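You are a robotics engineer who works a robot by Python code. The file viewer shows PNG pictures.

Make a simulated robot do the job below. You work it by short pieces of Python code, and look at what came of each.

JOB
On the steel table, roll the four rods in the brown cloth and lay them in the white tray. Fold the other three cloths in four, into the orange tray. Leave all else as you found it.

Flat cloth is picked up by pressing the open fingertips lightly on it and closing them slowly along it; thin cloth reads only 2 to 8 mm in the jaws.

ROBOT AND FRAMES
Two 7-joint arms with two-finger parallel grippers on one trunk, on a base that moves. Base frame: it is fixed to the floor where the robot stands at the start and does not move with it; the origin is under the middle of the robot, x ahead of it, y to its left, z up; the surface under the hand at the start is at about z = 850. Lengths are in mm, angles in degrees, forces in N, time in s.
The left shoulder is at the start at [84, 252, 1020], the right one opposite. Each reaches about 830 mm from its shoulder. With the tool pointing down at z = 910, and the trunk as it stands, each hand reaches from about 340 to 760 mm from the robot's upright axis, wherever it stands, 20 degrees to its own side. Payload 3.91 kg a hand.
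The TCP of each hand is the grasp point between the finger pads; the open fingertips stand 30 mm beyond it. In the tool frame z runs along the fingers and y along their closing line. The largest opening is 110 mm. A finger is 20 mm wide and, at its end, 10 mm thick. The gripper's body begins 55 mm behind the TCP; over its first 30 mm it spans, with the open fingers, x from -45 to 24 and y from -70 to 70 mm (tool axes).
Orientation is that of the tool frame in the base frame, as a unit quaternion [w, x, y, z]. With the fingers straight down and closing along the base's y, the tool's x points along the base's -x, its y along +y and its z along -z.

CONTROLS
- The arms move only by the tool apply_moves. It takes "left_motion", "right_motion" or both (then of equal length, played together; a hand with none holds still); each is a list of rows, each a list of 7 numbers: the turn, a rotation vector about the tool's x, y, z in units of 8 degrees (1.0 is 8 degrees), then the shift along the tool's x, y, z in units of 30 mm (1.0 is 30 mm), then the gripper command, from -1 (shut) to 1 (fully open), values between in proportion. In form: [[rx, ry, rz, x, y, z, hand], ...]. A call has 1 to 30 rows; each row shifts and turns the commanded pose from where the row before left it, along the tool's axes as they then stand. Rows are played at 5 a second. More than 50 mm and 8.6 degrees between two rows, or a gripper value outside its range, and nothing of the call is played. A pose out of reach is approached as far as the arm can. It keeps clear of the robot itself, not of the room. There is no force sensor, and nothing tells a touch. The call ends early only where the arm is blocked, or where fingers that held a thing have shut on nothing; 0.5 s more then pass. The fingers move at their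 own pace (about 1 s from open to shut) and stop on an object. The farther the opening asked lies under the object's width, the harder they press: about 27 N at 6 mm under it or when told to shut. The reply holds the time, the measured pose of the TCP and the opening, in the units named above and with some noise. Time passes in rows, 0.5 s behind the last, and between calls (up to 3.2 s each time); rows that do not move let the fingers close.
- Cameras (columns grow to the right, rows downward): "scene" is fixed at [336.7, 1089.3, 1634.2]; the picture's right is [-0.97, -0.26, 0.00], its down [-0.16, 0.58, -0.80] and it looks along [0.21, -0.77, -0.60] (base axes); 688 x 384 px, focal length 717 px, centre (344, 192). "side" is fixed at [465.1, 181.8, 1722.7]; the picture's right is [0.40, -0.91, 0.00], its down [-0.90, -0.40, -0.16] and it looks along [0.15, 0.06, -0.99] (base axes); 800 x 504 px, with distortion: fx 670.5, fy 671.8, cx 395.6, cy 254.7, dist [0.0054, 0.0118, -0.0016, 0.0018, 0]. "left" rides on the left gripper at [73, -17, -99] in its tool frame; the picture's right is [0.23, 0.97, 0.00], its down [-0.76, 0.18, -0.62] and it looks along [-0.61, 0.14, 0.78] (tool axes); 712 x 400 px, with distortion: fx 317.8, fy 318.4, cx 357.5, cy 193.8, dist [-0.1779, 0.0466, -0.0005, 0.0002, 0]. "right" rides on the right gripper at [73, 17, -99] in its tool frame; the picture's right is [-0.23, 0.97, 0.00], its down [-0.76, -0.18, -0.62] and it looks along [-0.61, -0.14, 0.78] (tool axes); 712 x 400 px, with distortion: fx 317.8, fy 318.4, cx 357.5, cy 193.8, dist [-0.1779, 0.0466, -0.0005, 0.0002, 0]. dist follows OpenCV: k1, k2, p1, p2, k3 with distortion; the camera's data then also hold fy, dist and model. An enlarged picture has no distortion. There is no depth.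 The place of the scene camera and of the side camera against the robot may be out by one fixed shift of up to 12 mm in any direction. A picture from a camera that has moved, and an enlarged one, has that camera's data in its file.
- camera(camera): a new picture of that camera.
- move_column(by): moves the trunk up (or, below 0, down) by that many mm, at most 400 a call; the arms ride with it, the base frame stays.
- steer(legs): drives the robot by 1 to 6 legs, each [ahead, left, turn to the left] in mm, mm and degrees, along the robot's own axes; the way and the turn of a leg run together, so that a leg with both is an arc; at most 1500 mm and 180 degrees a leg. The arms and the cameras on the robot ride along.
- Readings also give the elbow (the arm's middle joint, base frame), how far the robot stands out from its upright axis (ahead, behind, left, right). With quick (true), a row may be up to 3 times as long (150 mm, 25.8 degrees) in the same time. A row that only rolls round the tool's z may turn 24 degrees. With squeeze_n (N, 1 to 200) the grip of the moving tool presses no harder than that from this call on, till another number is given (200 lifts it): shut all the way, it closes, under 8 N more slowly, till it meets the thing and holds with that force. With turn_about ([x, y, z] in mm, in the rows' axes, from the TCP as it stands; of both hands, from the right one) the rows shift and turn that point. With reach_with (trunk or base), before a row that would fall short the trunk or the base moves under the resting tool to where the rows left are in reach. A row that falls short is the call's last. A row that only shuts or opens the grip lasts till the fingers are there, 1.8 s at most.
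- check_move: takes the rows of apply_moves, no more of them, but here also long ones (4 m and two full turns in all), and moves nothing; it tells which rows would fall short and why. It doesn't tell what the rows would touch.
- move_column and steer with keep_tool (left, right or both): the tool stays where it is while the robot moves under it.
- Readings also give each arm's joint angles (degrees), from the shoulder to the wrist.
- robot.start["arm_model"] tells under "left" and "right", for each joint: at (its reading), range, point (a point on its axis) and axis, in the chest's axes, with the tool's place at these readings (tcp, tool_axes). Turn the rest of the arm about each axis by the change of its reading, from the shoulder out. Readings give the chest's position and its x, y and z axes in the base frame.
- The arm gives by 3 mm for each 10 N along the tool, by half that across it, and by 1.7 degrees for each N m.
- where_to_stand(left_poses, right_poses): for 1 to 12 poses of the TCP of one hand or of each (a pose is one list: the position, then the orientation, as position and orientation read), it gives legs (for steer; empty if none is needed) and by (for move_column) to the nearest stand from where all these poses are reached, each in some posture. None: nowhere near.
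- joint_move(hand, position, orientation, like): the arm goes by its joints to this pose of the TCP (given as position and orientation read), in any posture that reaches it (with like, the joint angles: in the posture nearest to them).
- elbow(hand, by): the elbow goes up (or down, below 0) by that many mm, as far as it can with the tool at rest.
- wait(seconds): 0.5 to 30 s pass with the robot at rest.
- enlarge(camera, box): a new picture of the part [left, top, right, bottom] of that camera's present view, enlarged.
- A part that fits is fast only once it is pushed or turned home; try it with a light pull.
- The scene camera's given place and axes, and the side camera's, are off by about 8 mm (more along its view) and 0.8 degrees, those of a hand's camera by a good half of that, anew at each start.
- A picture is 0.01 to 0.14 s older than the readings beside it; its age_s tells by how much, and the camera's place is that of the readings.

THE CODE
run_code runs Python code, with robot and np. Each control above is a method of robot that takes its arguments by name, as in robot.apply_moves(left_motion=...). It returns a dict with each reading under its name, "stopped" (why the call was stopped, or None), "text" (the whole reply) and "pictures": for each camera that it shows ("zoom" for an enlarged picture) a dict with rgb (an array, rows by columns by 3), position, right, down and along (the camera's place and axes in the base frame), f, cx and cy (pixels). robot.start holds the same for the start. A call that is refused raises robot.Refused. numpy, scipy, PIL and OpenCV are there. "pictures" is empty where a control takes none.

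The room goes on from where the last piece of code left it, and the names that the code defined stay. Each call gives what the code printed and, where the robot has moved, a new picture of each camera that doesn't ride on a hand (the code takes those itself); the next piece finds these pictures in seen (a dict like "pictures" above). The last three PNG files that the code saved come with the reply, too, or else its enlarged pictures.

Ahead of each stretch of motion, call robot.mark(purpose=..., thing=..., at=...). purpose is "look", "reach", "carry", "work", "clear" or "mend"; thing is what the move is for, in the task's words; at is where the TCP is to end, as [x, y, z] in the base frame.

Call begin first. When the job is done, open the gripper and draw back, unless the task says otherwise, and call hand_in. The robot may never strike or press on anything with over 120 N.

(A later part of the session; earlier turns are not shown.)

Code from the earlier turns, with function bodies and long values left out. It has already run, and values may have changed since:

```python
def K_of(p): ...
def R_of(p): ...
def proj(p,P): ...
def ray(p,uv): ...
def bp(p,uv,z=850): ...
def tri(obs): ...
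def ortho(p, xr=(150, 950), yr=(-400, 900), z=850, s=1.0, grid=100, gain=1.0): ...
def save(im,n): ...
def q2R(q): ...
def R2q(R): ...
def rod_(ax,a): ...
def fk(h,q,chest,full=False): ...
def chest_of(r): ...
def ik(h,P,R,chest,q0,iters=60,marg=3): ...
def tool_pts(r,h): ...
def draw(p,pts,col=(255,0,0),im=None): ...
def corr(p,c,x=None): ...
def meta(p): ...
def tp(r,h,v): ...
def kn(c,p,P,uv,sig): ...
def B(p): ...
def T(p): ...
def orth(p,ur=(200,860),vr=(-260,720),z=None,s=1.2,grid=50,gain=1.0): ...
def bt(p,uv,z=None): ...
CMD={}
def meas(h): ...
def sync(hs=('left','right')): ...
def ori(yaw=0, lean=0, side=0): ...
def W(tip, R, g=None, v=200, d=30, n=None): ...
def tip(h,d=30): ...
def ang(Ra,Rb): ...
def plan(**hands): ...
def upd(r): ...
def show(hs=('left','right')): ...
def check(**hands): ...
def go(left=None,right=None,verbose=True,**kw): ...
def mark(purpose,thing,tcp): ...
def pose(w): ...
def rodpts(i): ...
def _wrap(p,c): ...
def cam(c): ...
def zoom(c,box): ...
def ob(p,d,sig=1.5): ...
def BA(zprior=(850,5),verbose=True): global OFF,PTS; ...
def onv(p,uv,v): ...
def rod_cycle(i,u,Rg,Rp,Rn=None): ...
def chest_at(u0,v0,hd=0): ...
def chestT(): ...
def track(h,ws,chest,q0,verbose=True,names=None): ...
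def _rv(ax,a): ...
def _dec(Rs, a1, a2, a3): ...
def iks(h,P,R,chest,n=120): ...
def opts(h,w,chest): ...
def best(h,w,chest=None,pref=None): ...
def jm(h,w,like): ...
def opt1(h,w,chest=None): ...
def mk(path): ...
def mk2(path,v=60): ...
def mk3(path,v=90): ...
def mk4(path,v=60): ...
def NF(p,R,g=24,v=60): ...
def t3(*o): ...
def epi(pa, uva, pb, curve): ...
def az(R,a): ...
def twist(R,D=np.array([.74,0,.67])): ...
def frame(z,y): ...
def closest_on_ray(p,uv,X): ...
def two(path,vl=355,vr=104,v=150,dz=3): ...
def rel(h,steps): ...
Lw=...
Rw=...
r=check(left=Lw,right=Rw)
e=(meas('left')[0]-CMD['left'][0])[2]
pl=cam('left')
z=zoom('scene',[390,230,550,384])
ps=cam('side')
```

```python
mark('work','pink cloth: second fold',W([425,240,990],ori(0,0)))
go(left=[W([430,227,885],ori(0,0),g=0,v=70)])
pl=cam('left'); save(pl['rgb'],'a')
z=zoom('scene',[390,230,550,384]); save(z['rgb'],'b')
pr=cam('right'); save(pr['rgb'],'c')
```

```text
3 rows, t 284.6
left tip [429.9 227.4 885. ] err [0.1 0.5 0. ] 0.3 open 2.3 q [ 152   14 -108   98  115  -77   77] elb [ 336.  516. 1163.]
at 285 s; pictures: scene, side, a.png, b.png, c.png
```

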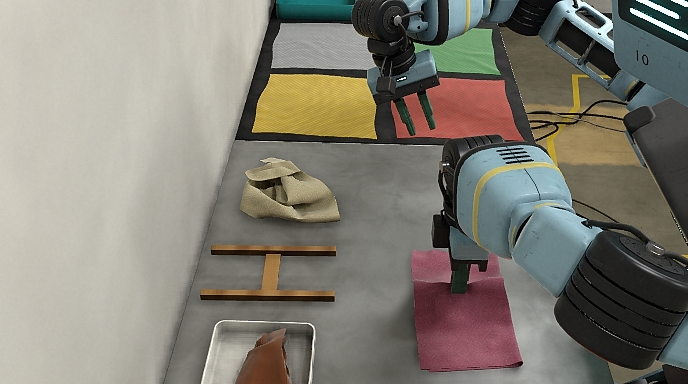

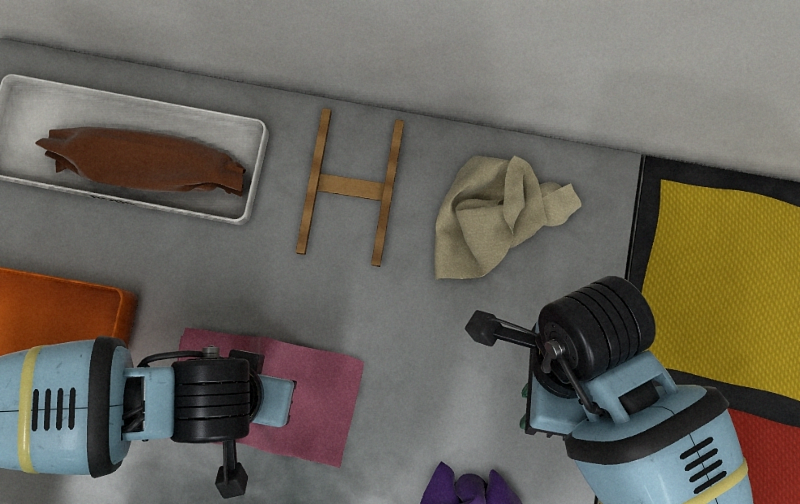

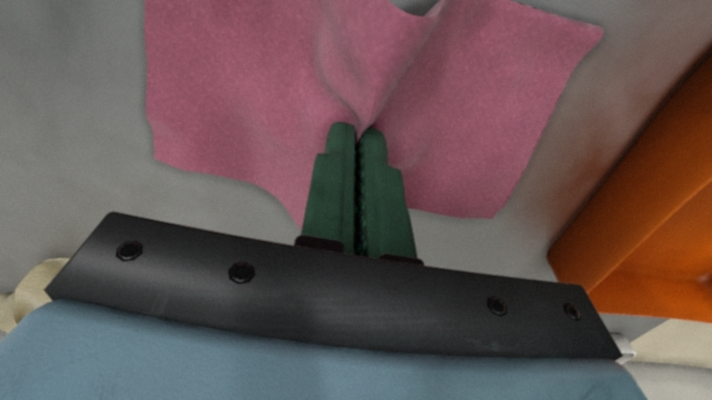

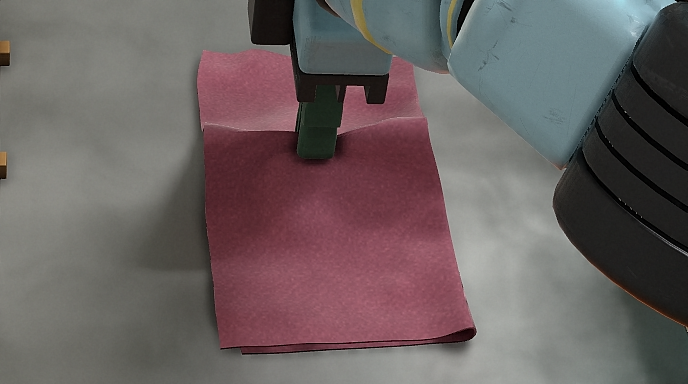

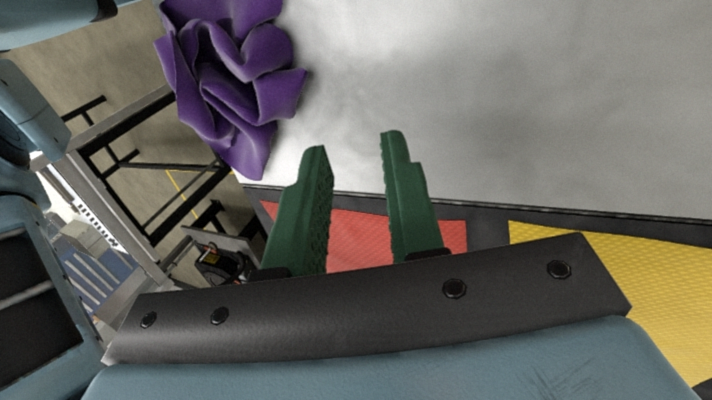

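```python
mark('work','pink cloth: second fold',W([414,320,995],ori(0,0)))
go(left=[W([428,232,965],ori(0,0),g=0,v=110),W([422,265,992],ori(0,0),g=0,v=110),W([414,320,995],ori(0,0),g=0,v=110)])
pl=cam('left'); save(pl['rgb'],'a')
z=zoom('scene',[380,200,600,384]); save(z['rgb'],'b')
ps=cam('side'); save(orth(ps,(260,560),(200,660),897,2.2,50),'c')
```

```text
9 rows, t 286.8
left tip [414.2 320.6 995.1] err [0.3 0.7 0.1] 0.4 open 2.3 q [156  30 -95 103 119 -94  72] elb [ 298.  605. 1176.]
at 289 s; pictures: scene, side, a.png, b.png, c.png
```

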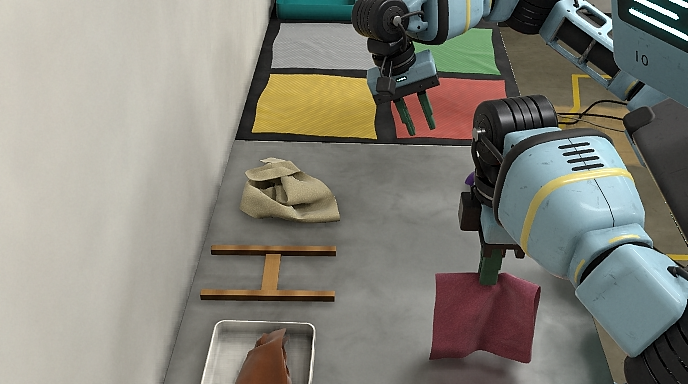

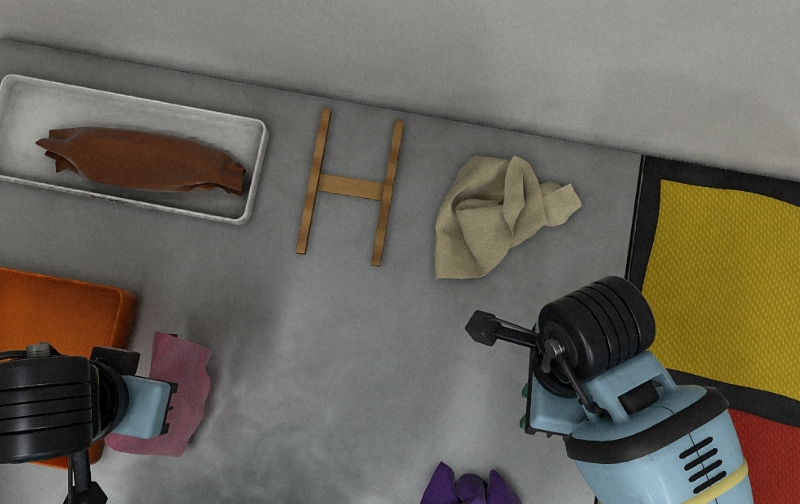

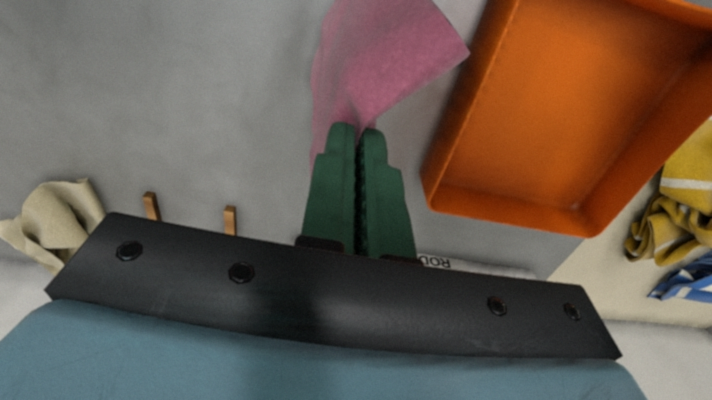

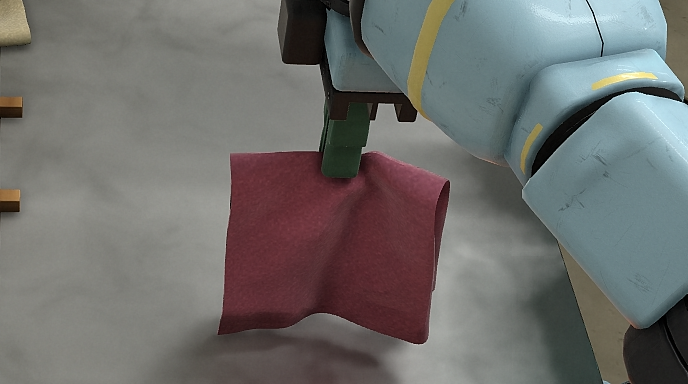

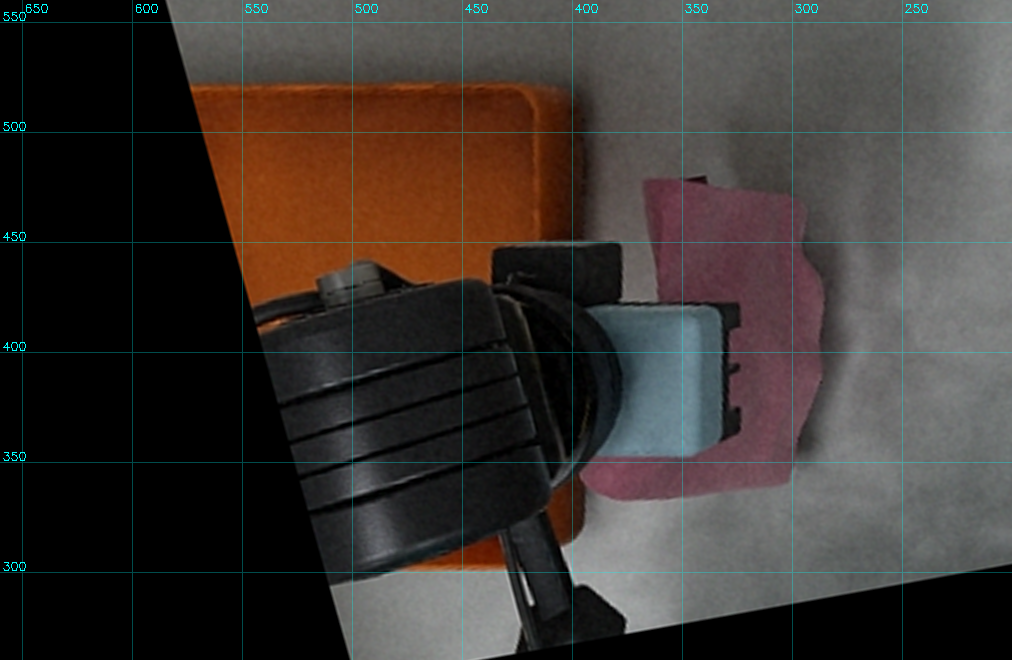

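```python
Lw=[W([416,420,994],ori(0,0,0),g=0,v=130),W([416,490,966],ori(0,0,-6),v=110),W([416,540,920],ori(0,0,-15),v=100),W([416,567,882],ori(0,0,-22),v=80),W([416,578,863],ori(0,0,-25),v=60)]
r=check(left=Lw)
if 'short' not in r['text']:
    mark('carry','folded pink cloth into the orange tray',Lw[-1])
    go(left=Lw)
    pl=cam('left'); save(pl['rgb'],'a')
    ps=cam('side'); save(orth(ps,(260,560),(300,660),852,2.2,50),'c')
    save(orth(pl,(280,540),(380,660),853,2.5,50),'b')
```

```text
18 rows: every row is in reach
18 rows, t 293.3
left tip [415.1 578.4 862.6] err [-0.9  0.5 -0.5] 0.2 open 2.3 q [137  79 -97 106 116 -83  26] elb [ 129.  783. 1037.]
at 293 s; pictures: scene, side, a.png, c.png, b.png
```

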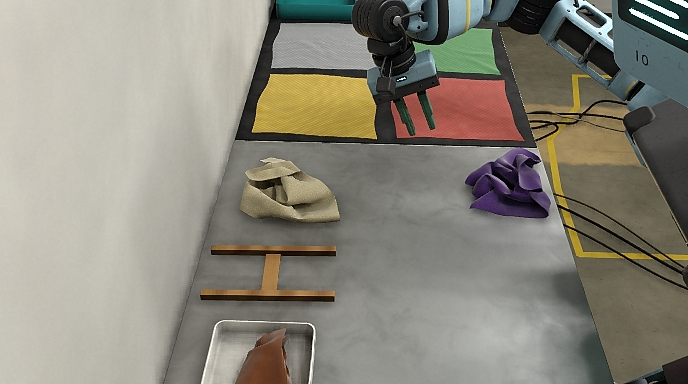

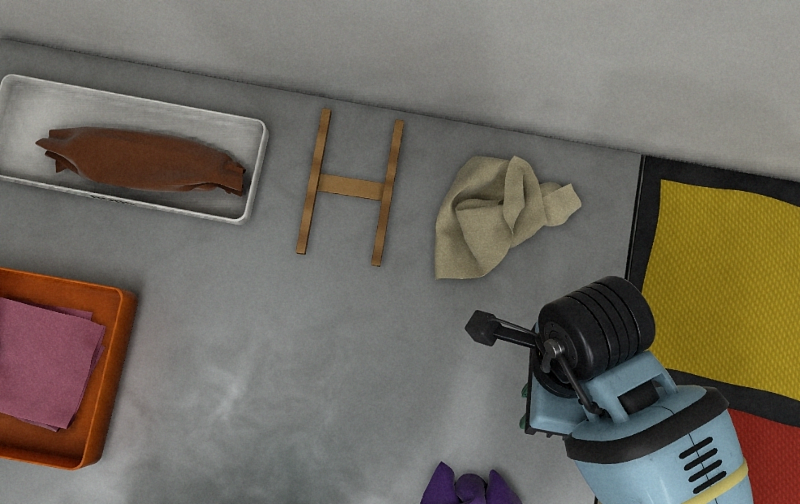

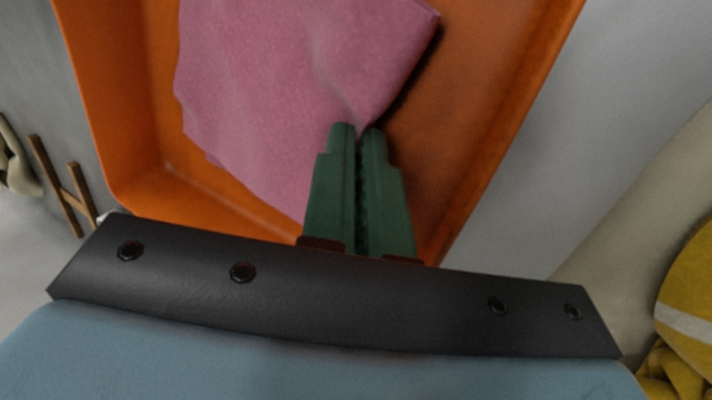

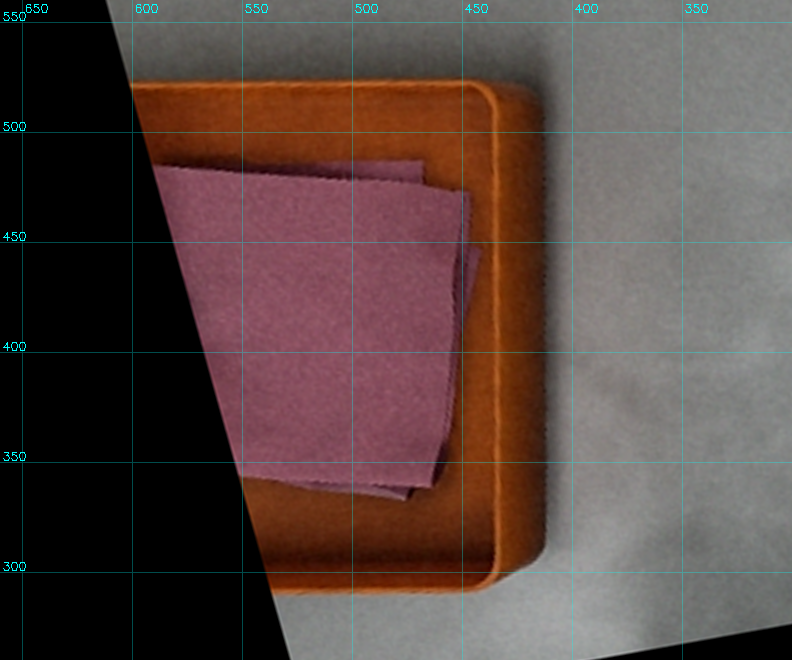

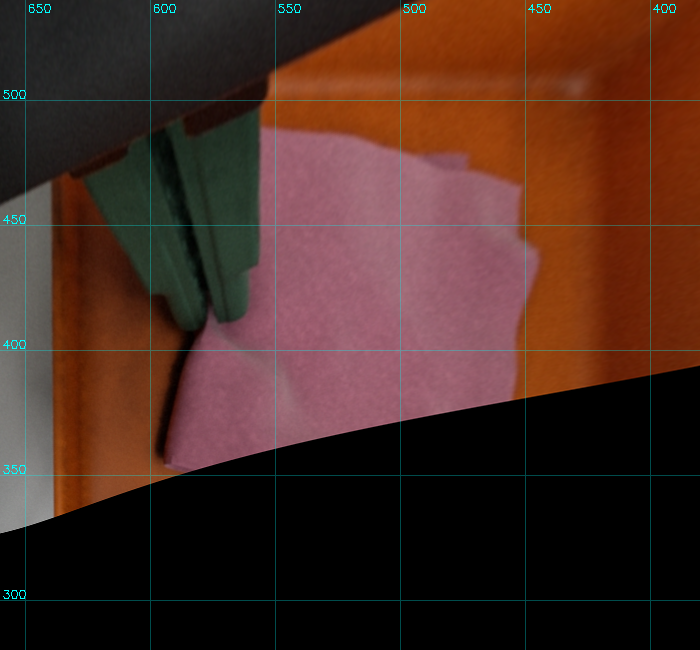

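```python
Z1=zoom('scene',[455,138,565,226]); save(Z1['rgb'],'a')
Z2=zoom('side',[410,440,530,504]); save(Z2['rgb'],'b')
Z3=zoom('right',[140,0,400,190]); save(Z3['rgb'],'c')
```

```text
at 293 s; pictures: a.png, b.png, c.png
```

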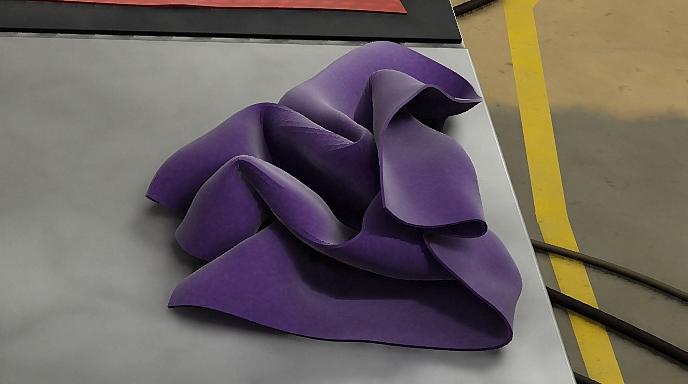

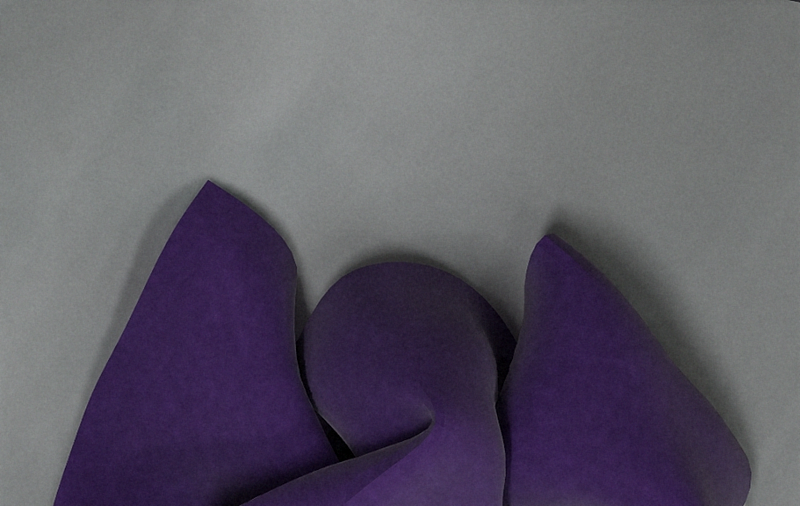

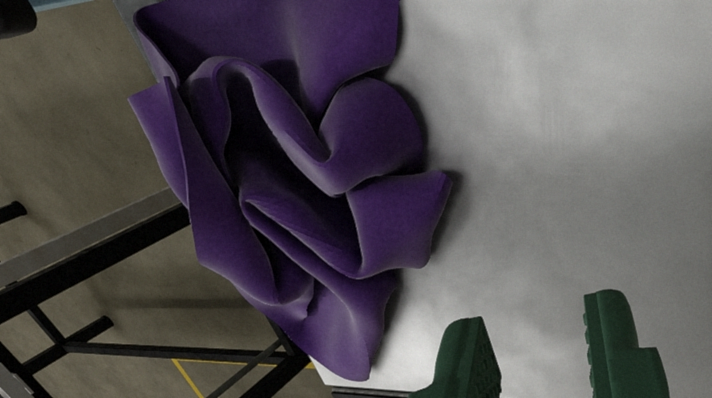

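```python
c1=t3((Z1,(168,306)),(Z2,(208,180)))
c2=t3((Z1,(146,196)),(Z2,(548,235)),(Z3,(446,171)))
e1=[(168,306),(195,306),(230,314),(270,328),(320,339),(400,345),(460,350),(500,347)]
for uv in [(175,225),(150,270),(125,320),(95,385),(75,440),(55,500)]: epi(Z2,uv,Z1,e1)
e2=[(168,306),(175,288),(195,270),(215,257),(245,238),(275,220)]
print()
for uv in [(240,197),(270,220),(295,260),(297,340)]: epi(Z2,uv,Z1,e2)
Z4=zoom('scene',[476,172,516,196]); save(Z4['rgb'],'a')
Z5=zoom('scene',[460,165,530,215]); save(Z5['rgb'],'b')
```

```text
[383.4  -9.2 847.3] [0.5 0.5]
[385.9 -71.6 857.3] [1.3 1.1 1.7]
[375.4  -4.2 851.6] 0.1
[366.6  -0.9 852.5] 0.0
[356.8   2.1 851.8] 0.0
[343.8   5.5 849.1] 0.0
[333.1   7.4 848. ] 0.1
[321.8   9.1 847.2] 0.1

[381.4 -16.2 843.2] 0.0
[378.7 -22.1 846.6] 0.0
[372.7 -27.7 848.8] 0.1
[360.2 -29.1 860.3] 0.1
at 293 s; pictures: a.png, b.png
```

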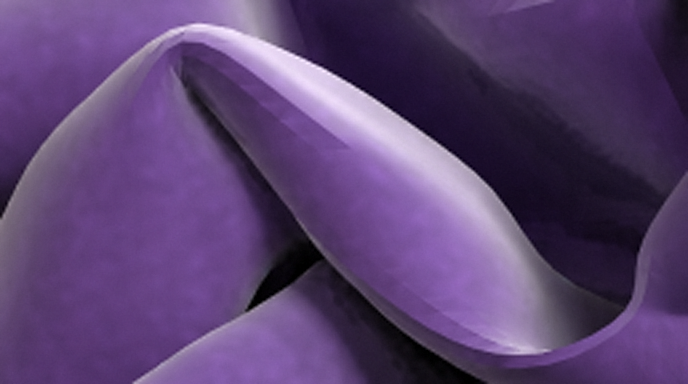

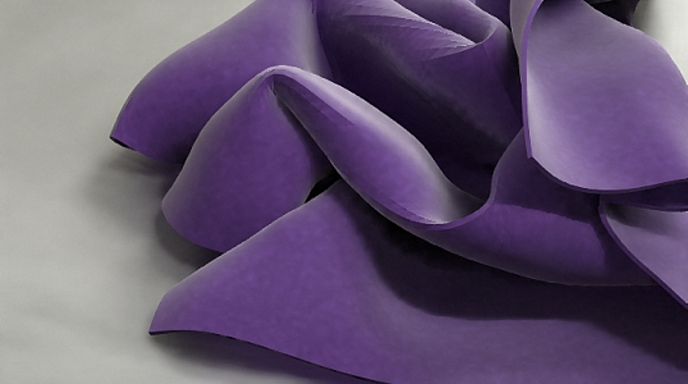

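```python
Rp=ori(-74,-2); dirn=np.array([-np.sin(np.radians(-74)),np.cos(np.radians(-74)),0]); print(dirn)
tipc=np.array([383.4,-9.2,0])-dirn*13
R0=ori(0,0,-25); t0=CMD['left'][0]+R0[:,2]*30
t1=t0-R0[:,1]*7
Lw=[W(t1,R0,g=20,n=3),W(t1-R0[:,2]*40+[0,4,0],R0,g=20,v=90),W([418,560,965],ori(0,10,-12),g=30,v=200),W([420,490,1000],ori(0,28,-8),g=45,v=200)]
Rw=[W([440,-62,940],ori(-86,-17),g=28),W([405,-34,912],ori(-80,-10),g=32),W(tipc+[0,0,880],Rp,g=32),W(tipc+[0,0,866],Rp,g=32,v=80)]
r=check(left=Lw,right=Rw)
if 'short' not in r['text']:
    mark('clear','pink cloth (right hand: reach for the purple corner)',Lw[-1])
    go(left=Lw,right=Rw)
    pl=cam('left'); pr=cam('right'); save(np.vstack([pl['rgb'],pr['rgb']]),'a')
    z=zoom('scene',[430,140,570,230]); save(z['rgb'],'b')
    save(orth(pr,(320,430),(-70,50),850,6,10,1.4),'c')
```

```text
[0.96 0.28 0.  ]
12 rows: every row is in reach
12 rows, t 296.2
left tip [ 419.8  490.5 1000.1] err [-0.4  0.5 -0. ] 0.6 open 44.7 q [150  70 -83 129  95 -88  63] elb [ 164.  765. 1085.]
right tip [371.1 -14.3 865.3] err [ 0.2 -1.5 -0.7] 0.3 open 31.0 q [ 149   53 -107  125  -74   85  -37] elb [ 244. -291. 1107.]
at 296 s; pictures: scene, side, a.png, b.png, c.png
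```

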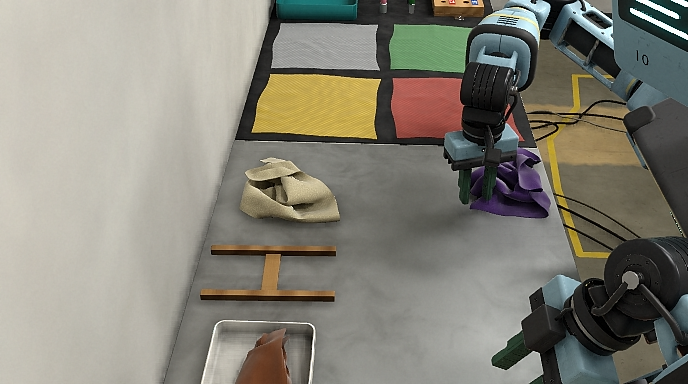

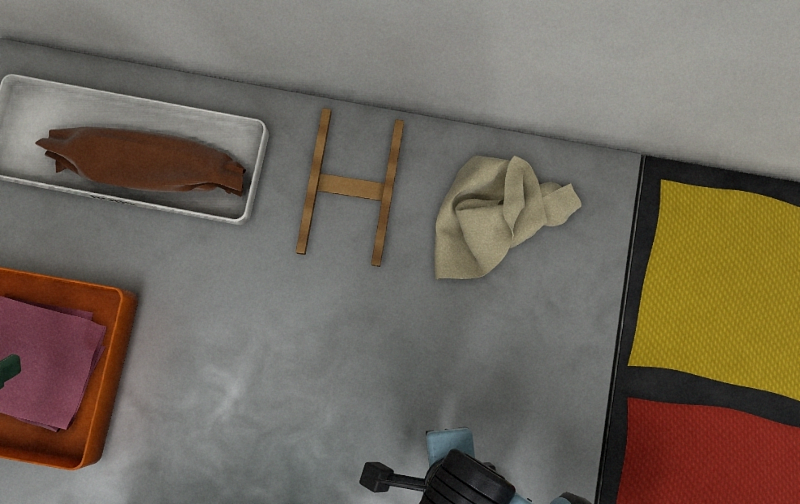

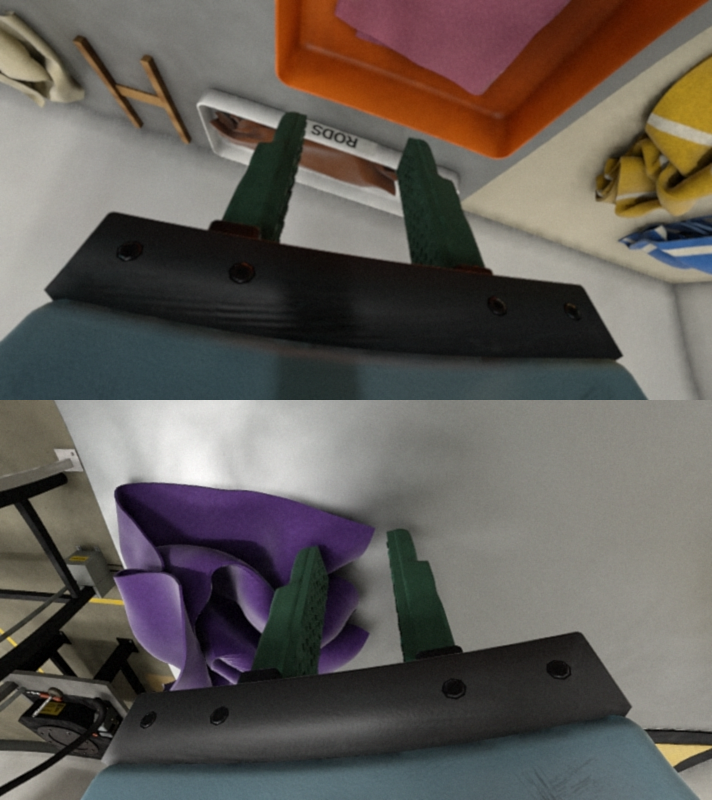

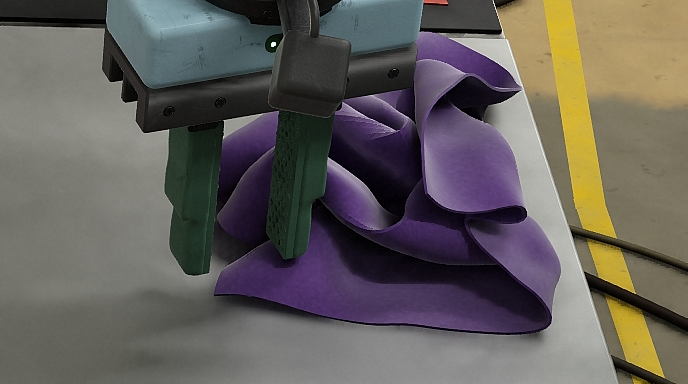

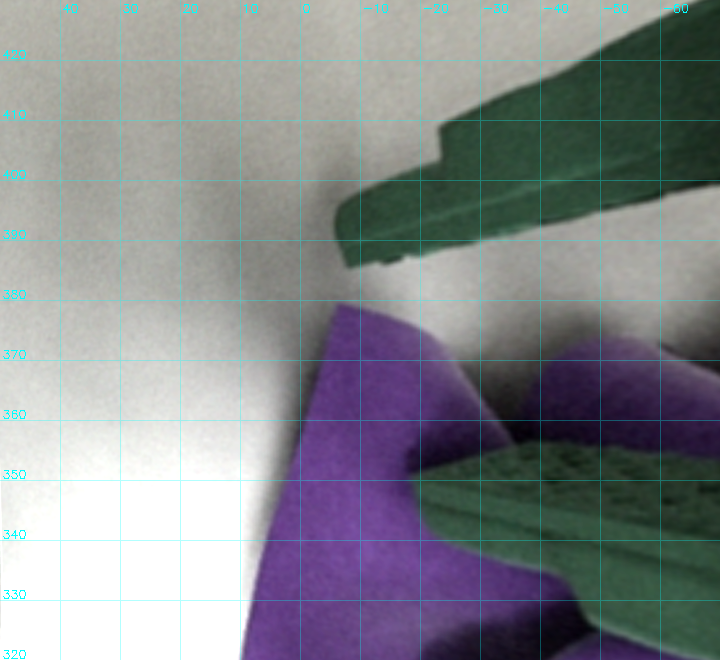

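```python
tp=np.array([368.8,-11.5,848.5])
mark('reach','purple cloth corner',W(tp,Rp))
go(right=[W(tp,Rp,g=32,v=45)])
pr=cam('right'); save(pr['rgb'],'a')
z=zoom('scene',[440,160,540,225]); save(z['rgb'],'b')
```

```text
2 rows, t 297.0
right tip [369.6 -12.8 850. ] err [ 0.7 -1.3  1.5] 0.3 open 30.7 q [ 148   53 -107  126  -76   84  -36] elb [ 247. -291. 1100.]
at 297 s; pictures: scene, side, a.png, b.png
```

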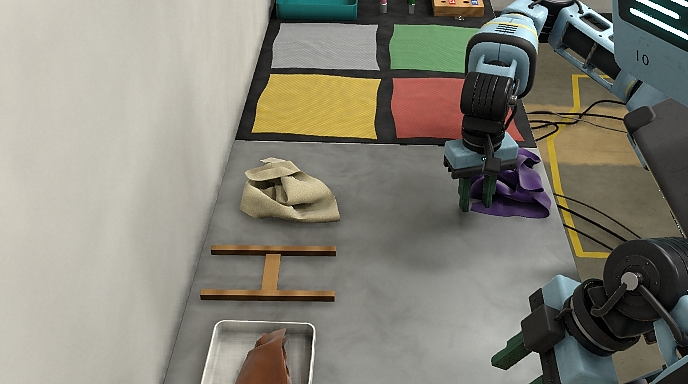

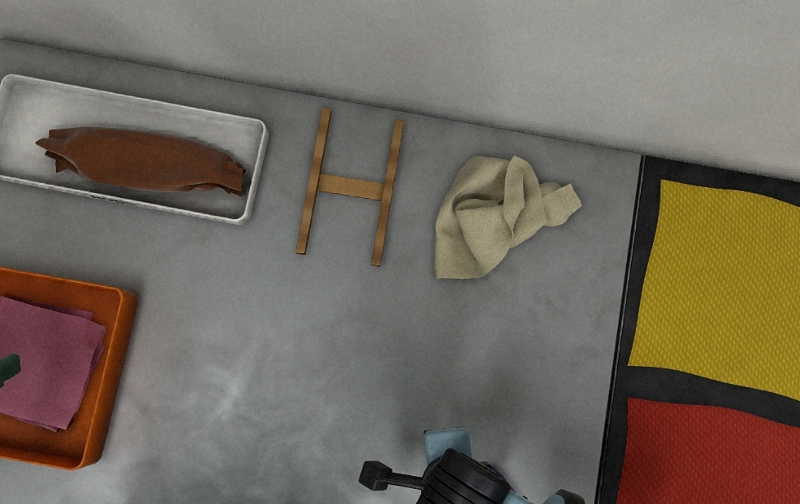

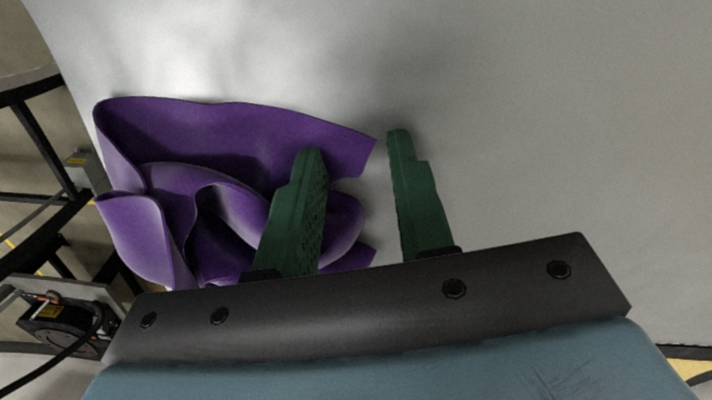

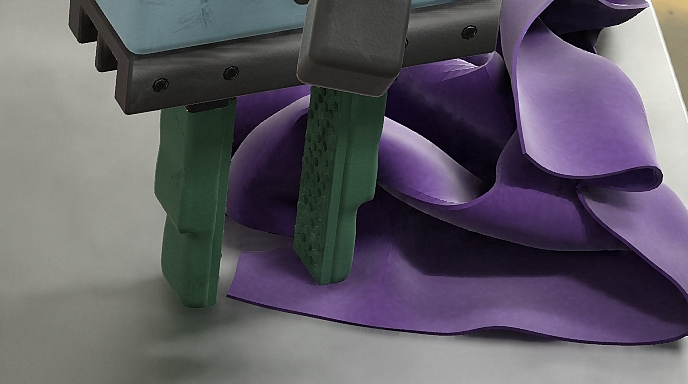

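```python
tq=tp-dirn*14
go(right=[W(tq,Rp,g=0,n=7),W(tq,Rp,g=0,n=1)])
pr=zoom('right',[230,70,490,216]); save(pr['rgb'],'a')
z=zoom('scene',[440,160,540,225]); save(z['rgb'],'b')
```

```text
8 rows, t 299.0
right tip [357.  -16.  850.3] err [ 1.5 -0.7  1.8] 0.4 open 0.0 q [ 148   55 -107  129  -77   84  -35] elb [ 239. -297. 1098.]
at 299 s; pictures: scene, side, a.png, b.png
```

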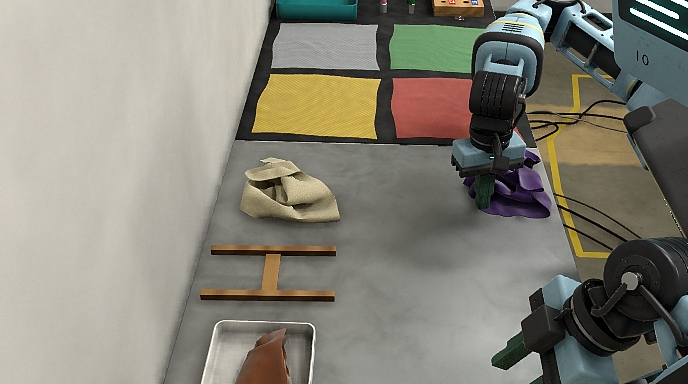

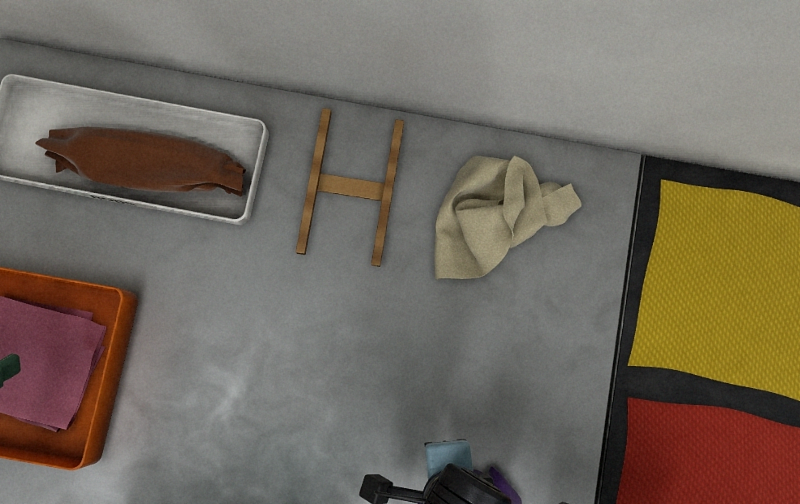

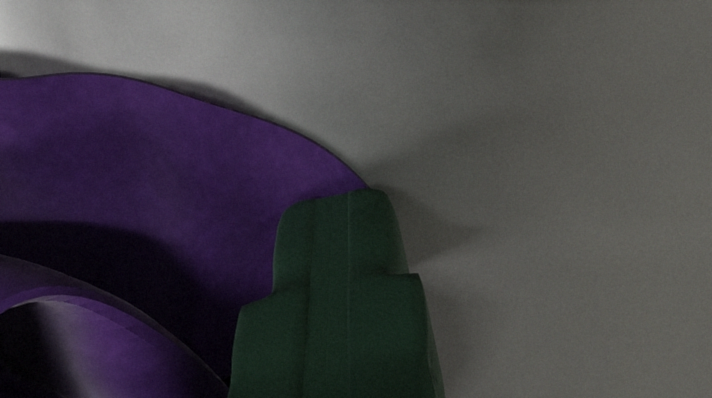

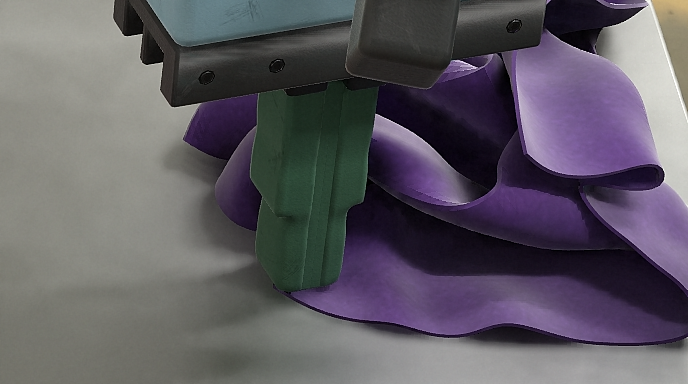

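```python
mark('mend','purple cloth corner',W(tq+[8,2,20],Rp))
go(right=[W(tq+[1,0,10],Rp,g=4,v=50),W(tq+[8,2,20],ori(-74,0),g=36,n=3)])
pr=cam('right'); save(orth(pr,(310,420),(-70,50),850,6,10,1.4),'c')
pz=zoom('right',[200,50,460,196]); save(pz['rgb'],'a')
z=zoom('scene',[440,160,540,225]); save(z['rgb'],'b')
```

```text
5 rows, t 300.4
right tip [364.2 -14.8 868.1] err [ 0.9 -1.4 -0.4] 0.2 open 36.0 q [ 151   54 -107  128  -75   85  -35] elb [ 238. -296. 1108.]
at 300 s; pictures: scene, side, c.png, a.png, b.png
```

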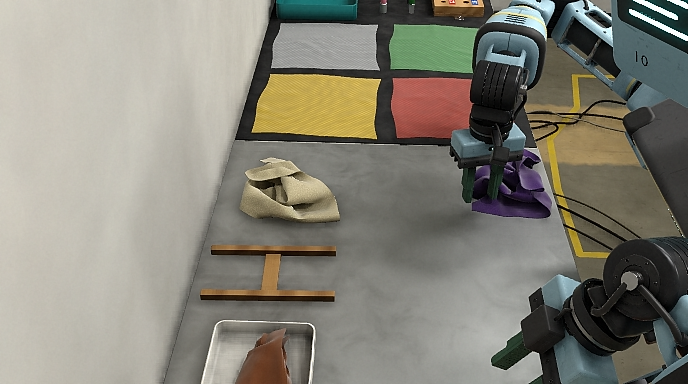

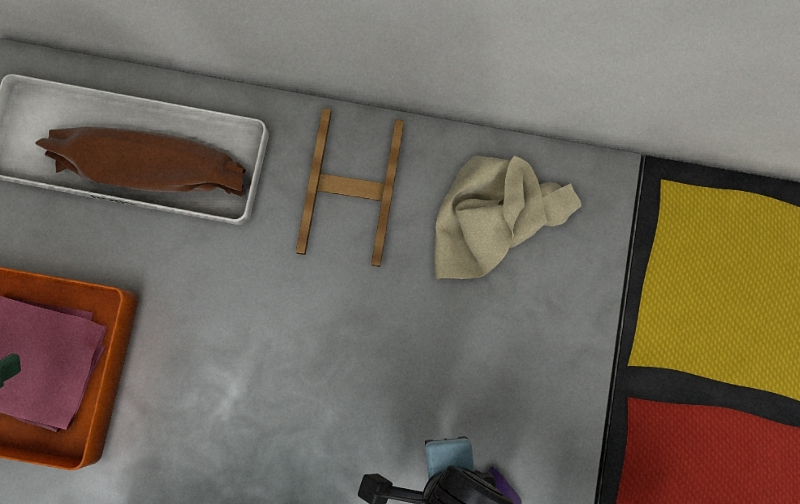

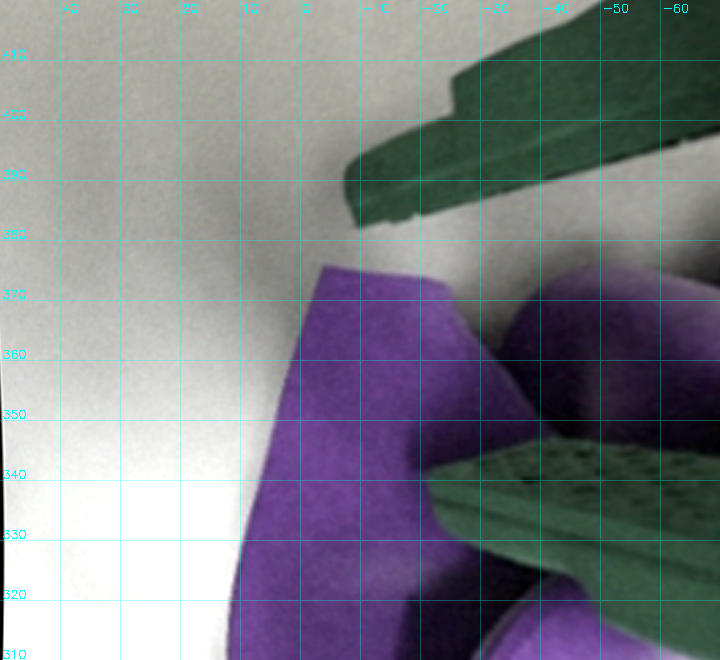

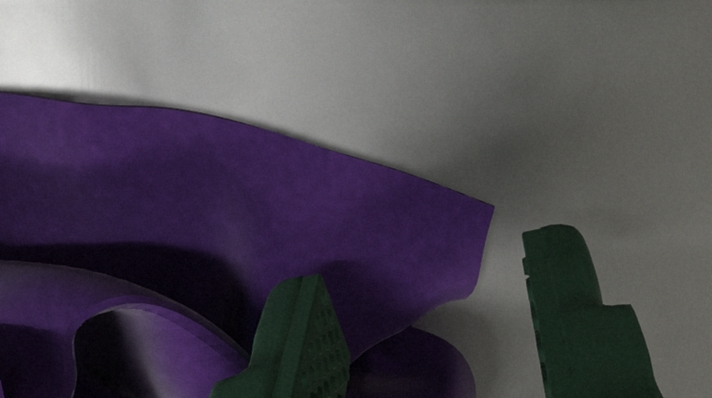

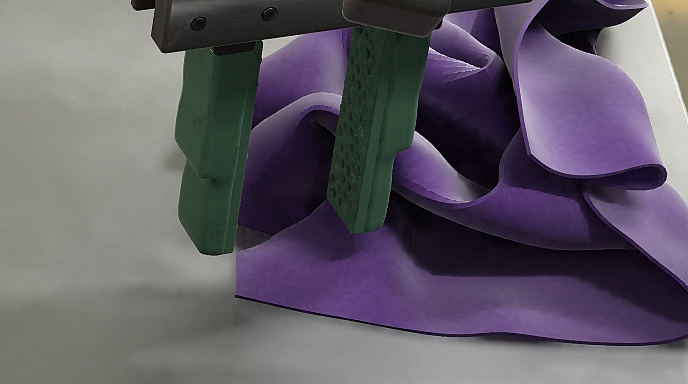

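```python
Rp=ori(-74,0); tp=np.array([354.8,-9.2,848.5])
mark('mend','purple cloth corner',W(tp,Rp))
go(right=[W(tp+[0,0,11],Rp,g=29,v=60),W(tp,Rp,g=29,v=40)])
z=zoom('scene',[440,160,540,225]); save(z['rgb'],'c')
e=(meas('right')[0]-CMD['right'][0])[2]
if 1.2<e<3.5:
    tq=tp-dirn*8
    go(right=[W(tq,Rp,g=0,n=8),W(tq,Rp,g=0,n=1)])
pr=zoom('right',[230,70,490,216]); save(pr['rgb'],'a')
z=zoom('scene',[440,160,540,225]); save(z['rgb'],'b')
```

```text
4 rows, t 301.4
right tip [355.2 -11.  851.3] err [ 0.4 -1.8  2.8] 0.3 open 29.0 q [ 149   54 -107  130  -78   83  -33] elb [ 241. -295. 1101.]
9 rows, t 304.0
right tip [348.6 -12.  851.3] err [ 1.3 -0.6  2.8] 0.4 open 0.0 q [ 149   55 -107  132  -78   83  -32] elb [ 236. -298. 1101.]
at 304 s; pictures: scene, side, c.png, a.png, b.png
```

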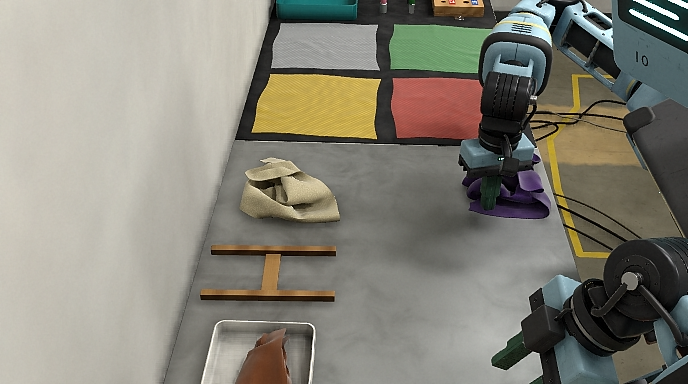

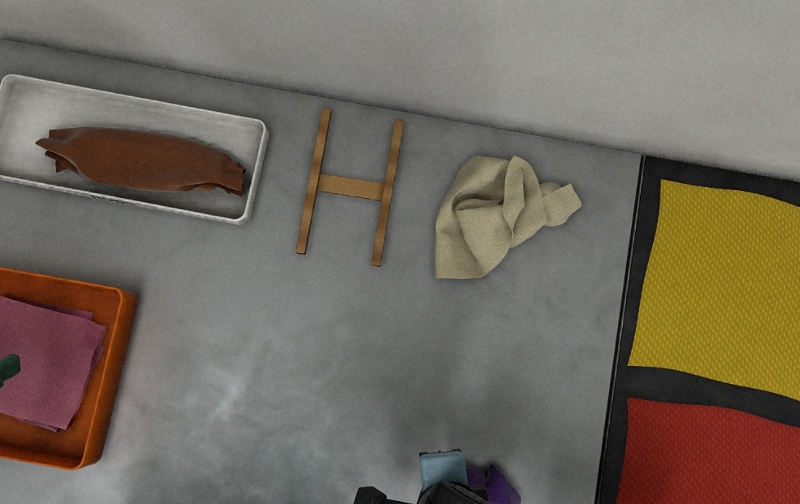

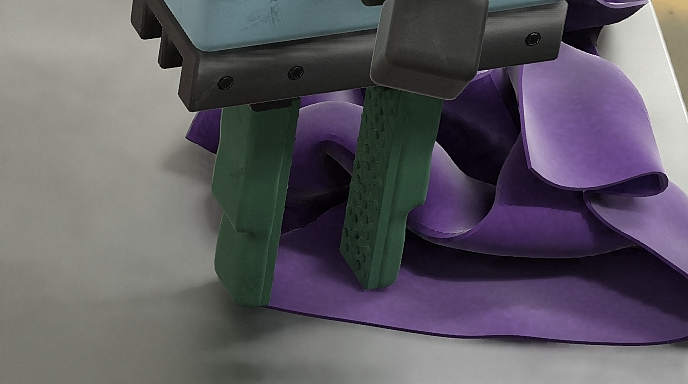

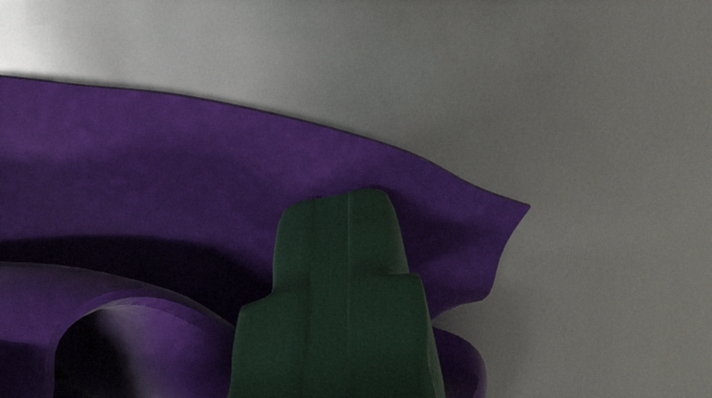

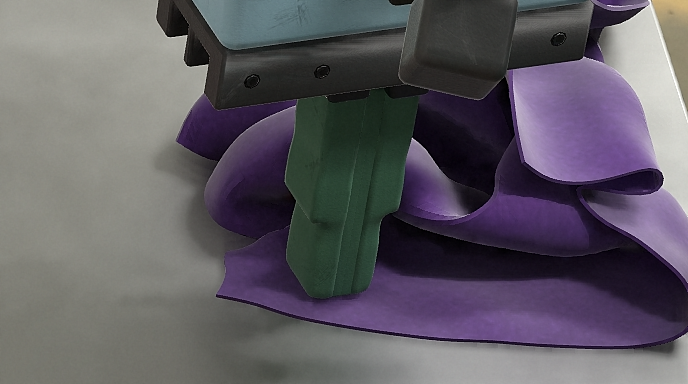

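```python
Y1=zoom('right',[60,130,300,290]); save(np.clip(Y1['rgb']*1.7,0,255).astype(np.uint8),'a')
Y2=zoom('scene',[500,142,560,190]); save(np.clip(Y2['rgb']*1.3,0,255).astype(np.uint8),'b')
save(np.clip(Z3['rgb']*1.8,0,255).astype(np.uint8),'c')
```

```text
at 304 s; pictures: a.png, b.png, c.png
```

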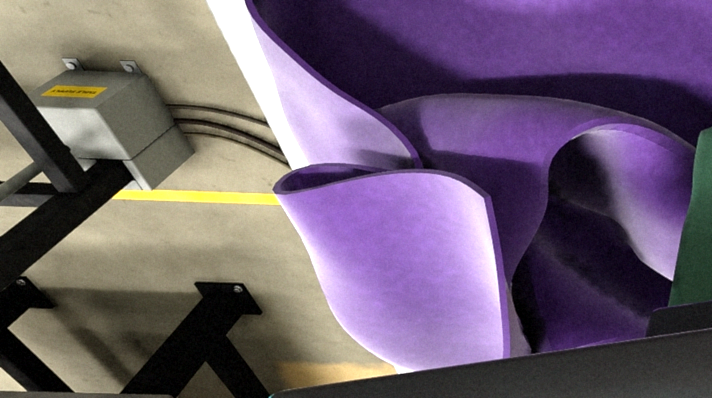

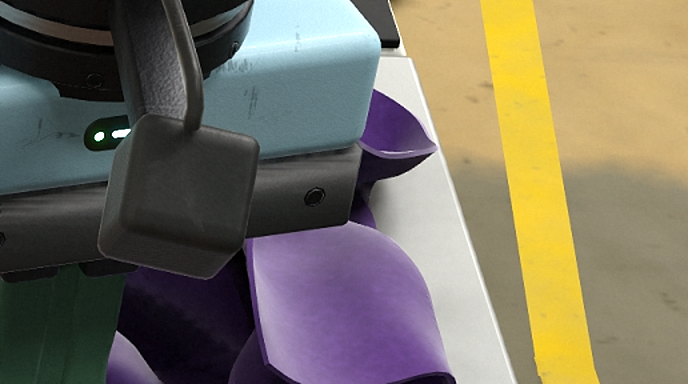

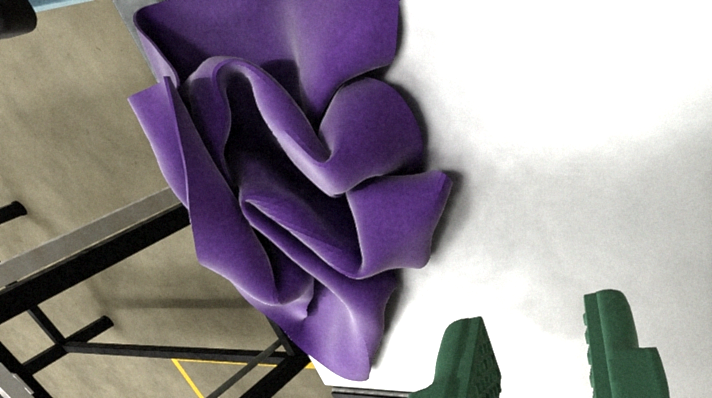

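```python
Y3=zoom('scene',[503,165,558,208]); save(np.clip(Y3['rgb']*1.3,0,255).astype(np.uint8),'b')
c3=t3((Y1,(490,197)),(Y2,(268,362)))
for uv in [(494,230),(498,280),(503,330)]: epi(Y1,uv,Y2,[(268,362),(255,310),(250,245)])
print(T(Y1['position']),T(Y3['position']))
```

```text
[302.7  -5.2 899.5] [0.9 0.9]
[308.8   1.6 914.1] 0.0
[309.6  -3.4 918.3] 0.1
[309.2 -11.4 920.5] 0.1
[343.7   66.46 977.75] [ 576.19  978.21 1625.8 ]
at 304 s; pictures: b.png
```

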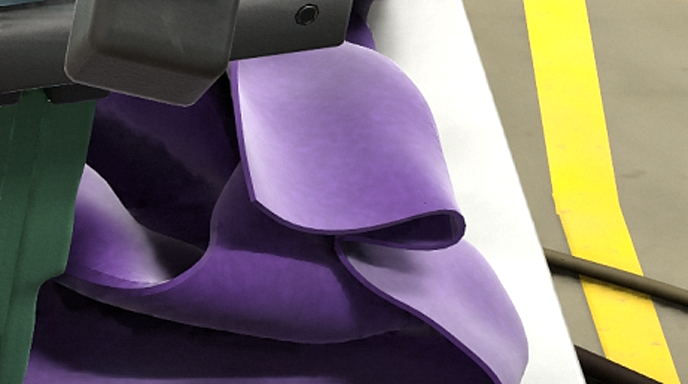

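```python
print(T(Z3['position']))
c3=t3((Z1,(384,207)),(Z3,(169,77)))
c3b=t3((Y3,(252,202)),(Z3,(169,77)),(Y1,(490,197)))
print('edge F1 (toward -v)')
for uv in [(174,105),(180,140),(186,180),(190,215),(198,262),(240,288),(280,305)]: epi(Z3,uv,Z1,[(384,207),(380,170),(379,140),(388,120),(410,100),(430,85),(450,97),(480,100)])
print('curl'); t3((Z1,(486,228)),(Z3,(129,98)))
t3((Y3,(464,225)),(Z3,(129,98)),(Y1,(274,189)))
print('edge F2')
for uv in [(470,183),(430,172),(370,175),(320,190)]: epi(Y1,uv,Z3,[(169,77),(165,81),(129,98)])
save(np.clip(Z1['rgb']*1.4,0,255).astype(np.uint8),'a')
```

```text
[ 529.27   -9.39 1070.4 ]
[303.4 -14.3 896.1] [0.3 0.3]
[299.3 -13.7 892.2] [2.1 1.2 1.7]
edge F1 (toward -v)
[304.1 -23.  901.2] 0.0
[303.9 -34.  906.6] 0.1
[300.3 -47.4 911. ] 0.0
[291.3 -60.8 911.7] 0.0
[255.  -88.2 897.4] 0.0
[ 250.2 -111.3  881.8] 0.0
[ 266.2 -124.8  876.8] 0.1
curl
[260.8 -17.6 885.6] [1.1 1.1]
[257.9 -17.8 885.4] [1.2 0.6 1.7]
edge F2
[292.  -14.5 887.3] 0.4
[283.4 -15.5 883. ] 0.0
[272.2 -16.7 882.9] 0.1
[264.7 -17.7 886.3] 0.1
at 304 s; pictures: a.png
```

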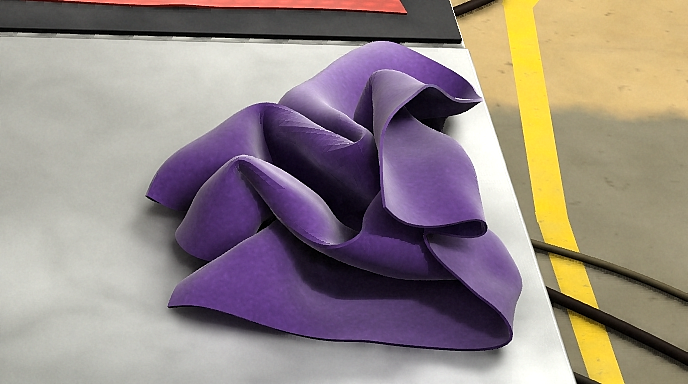

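```python
Rg=frame([-0.66,-0.10,-0.74],[0.68,-0.33,-0.58]); print(Rg.round(2))
g_tip=np.array([301.5,-14,895])+Rg[:,2]*17-Rg[:,0]*9-Rg[:,1]*3; print(g_tip)
pre=g_tip-Rg[:,2]*38
Lw=[W([420,470,1000],ori(-5,22,-8),g=40,n=3),W([400,260,1000],ori(-50,-5,-8),g=30,v=240),W(pre-Rg[:,2]*35+[0,15,0],Rg,g=22,v=220),W(pre,Rg,g=22,v=120)]
Rw=[W([352,-14,880],Rp,g=0,v=80),W([440,-110,960],ori(-100,5),g=20,v=240),W([480,-170,1000],ori(-140,25),g=40,v=200),W([485,-175,1000],ori(-150,28),g=45,v=200)]
r=check(left=Lw,right=Rw)
```

```text
[[ 0.2   0.72 -0.66]
 [ 0.93 -0.34 -0.1 ]
 [-0.3  -0.6  -0.74]]
[286.31 -23.07 886.88]
23 rows: left hand would fall short: row 19, 20, 21, 22, 23 (row 19: the arm would meet the robot's body; short by 24.0 mm and 6.0 degrees; no clear posture reaches the last pose from here; it does with the base 0.0 mm ahead and -100.0 to the left; with reach_with the robot looks for a place from which the rows are in reach)
at 304 s; pictures: scene, side
```

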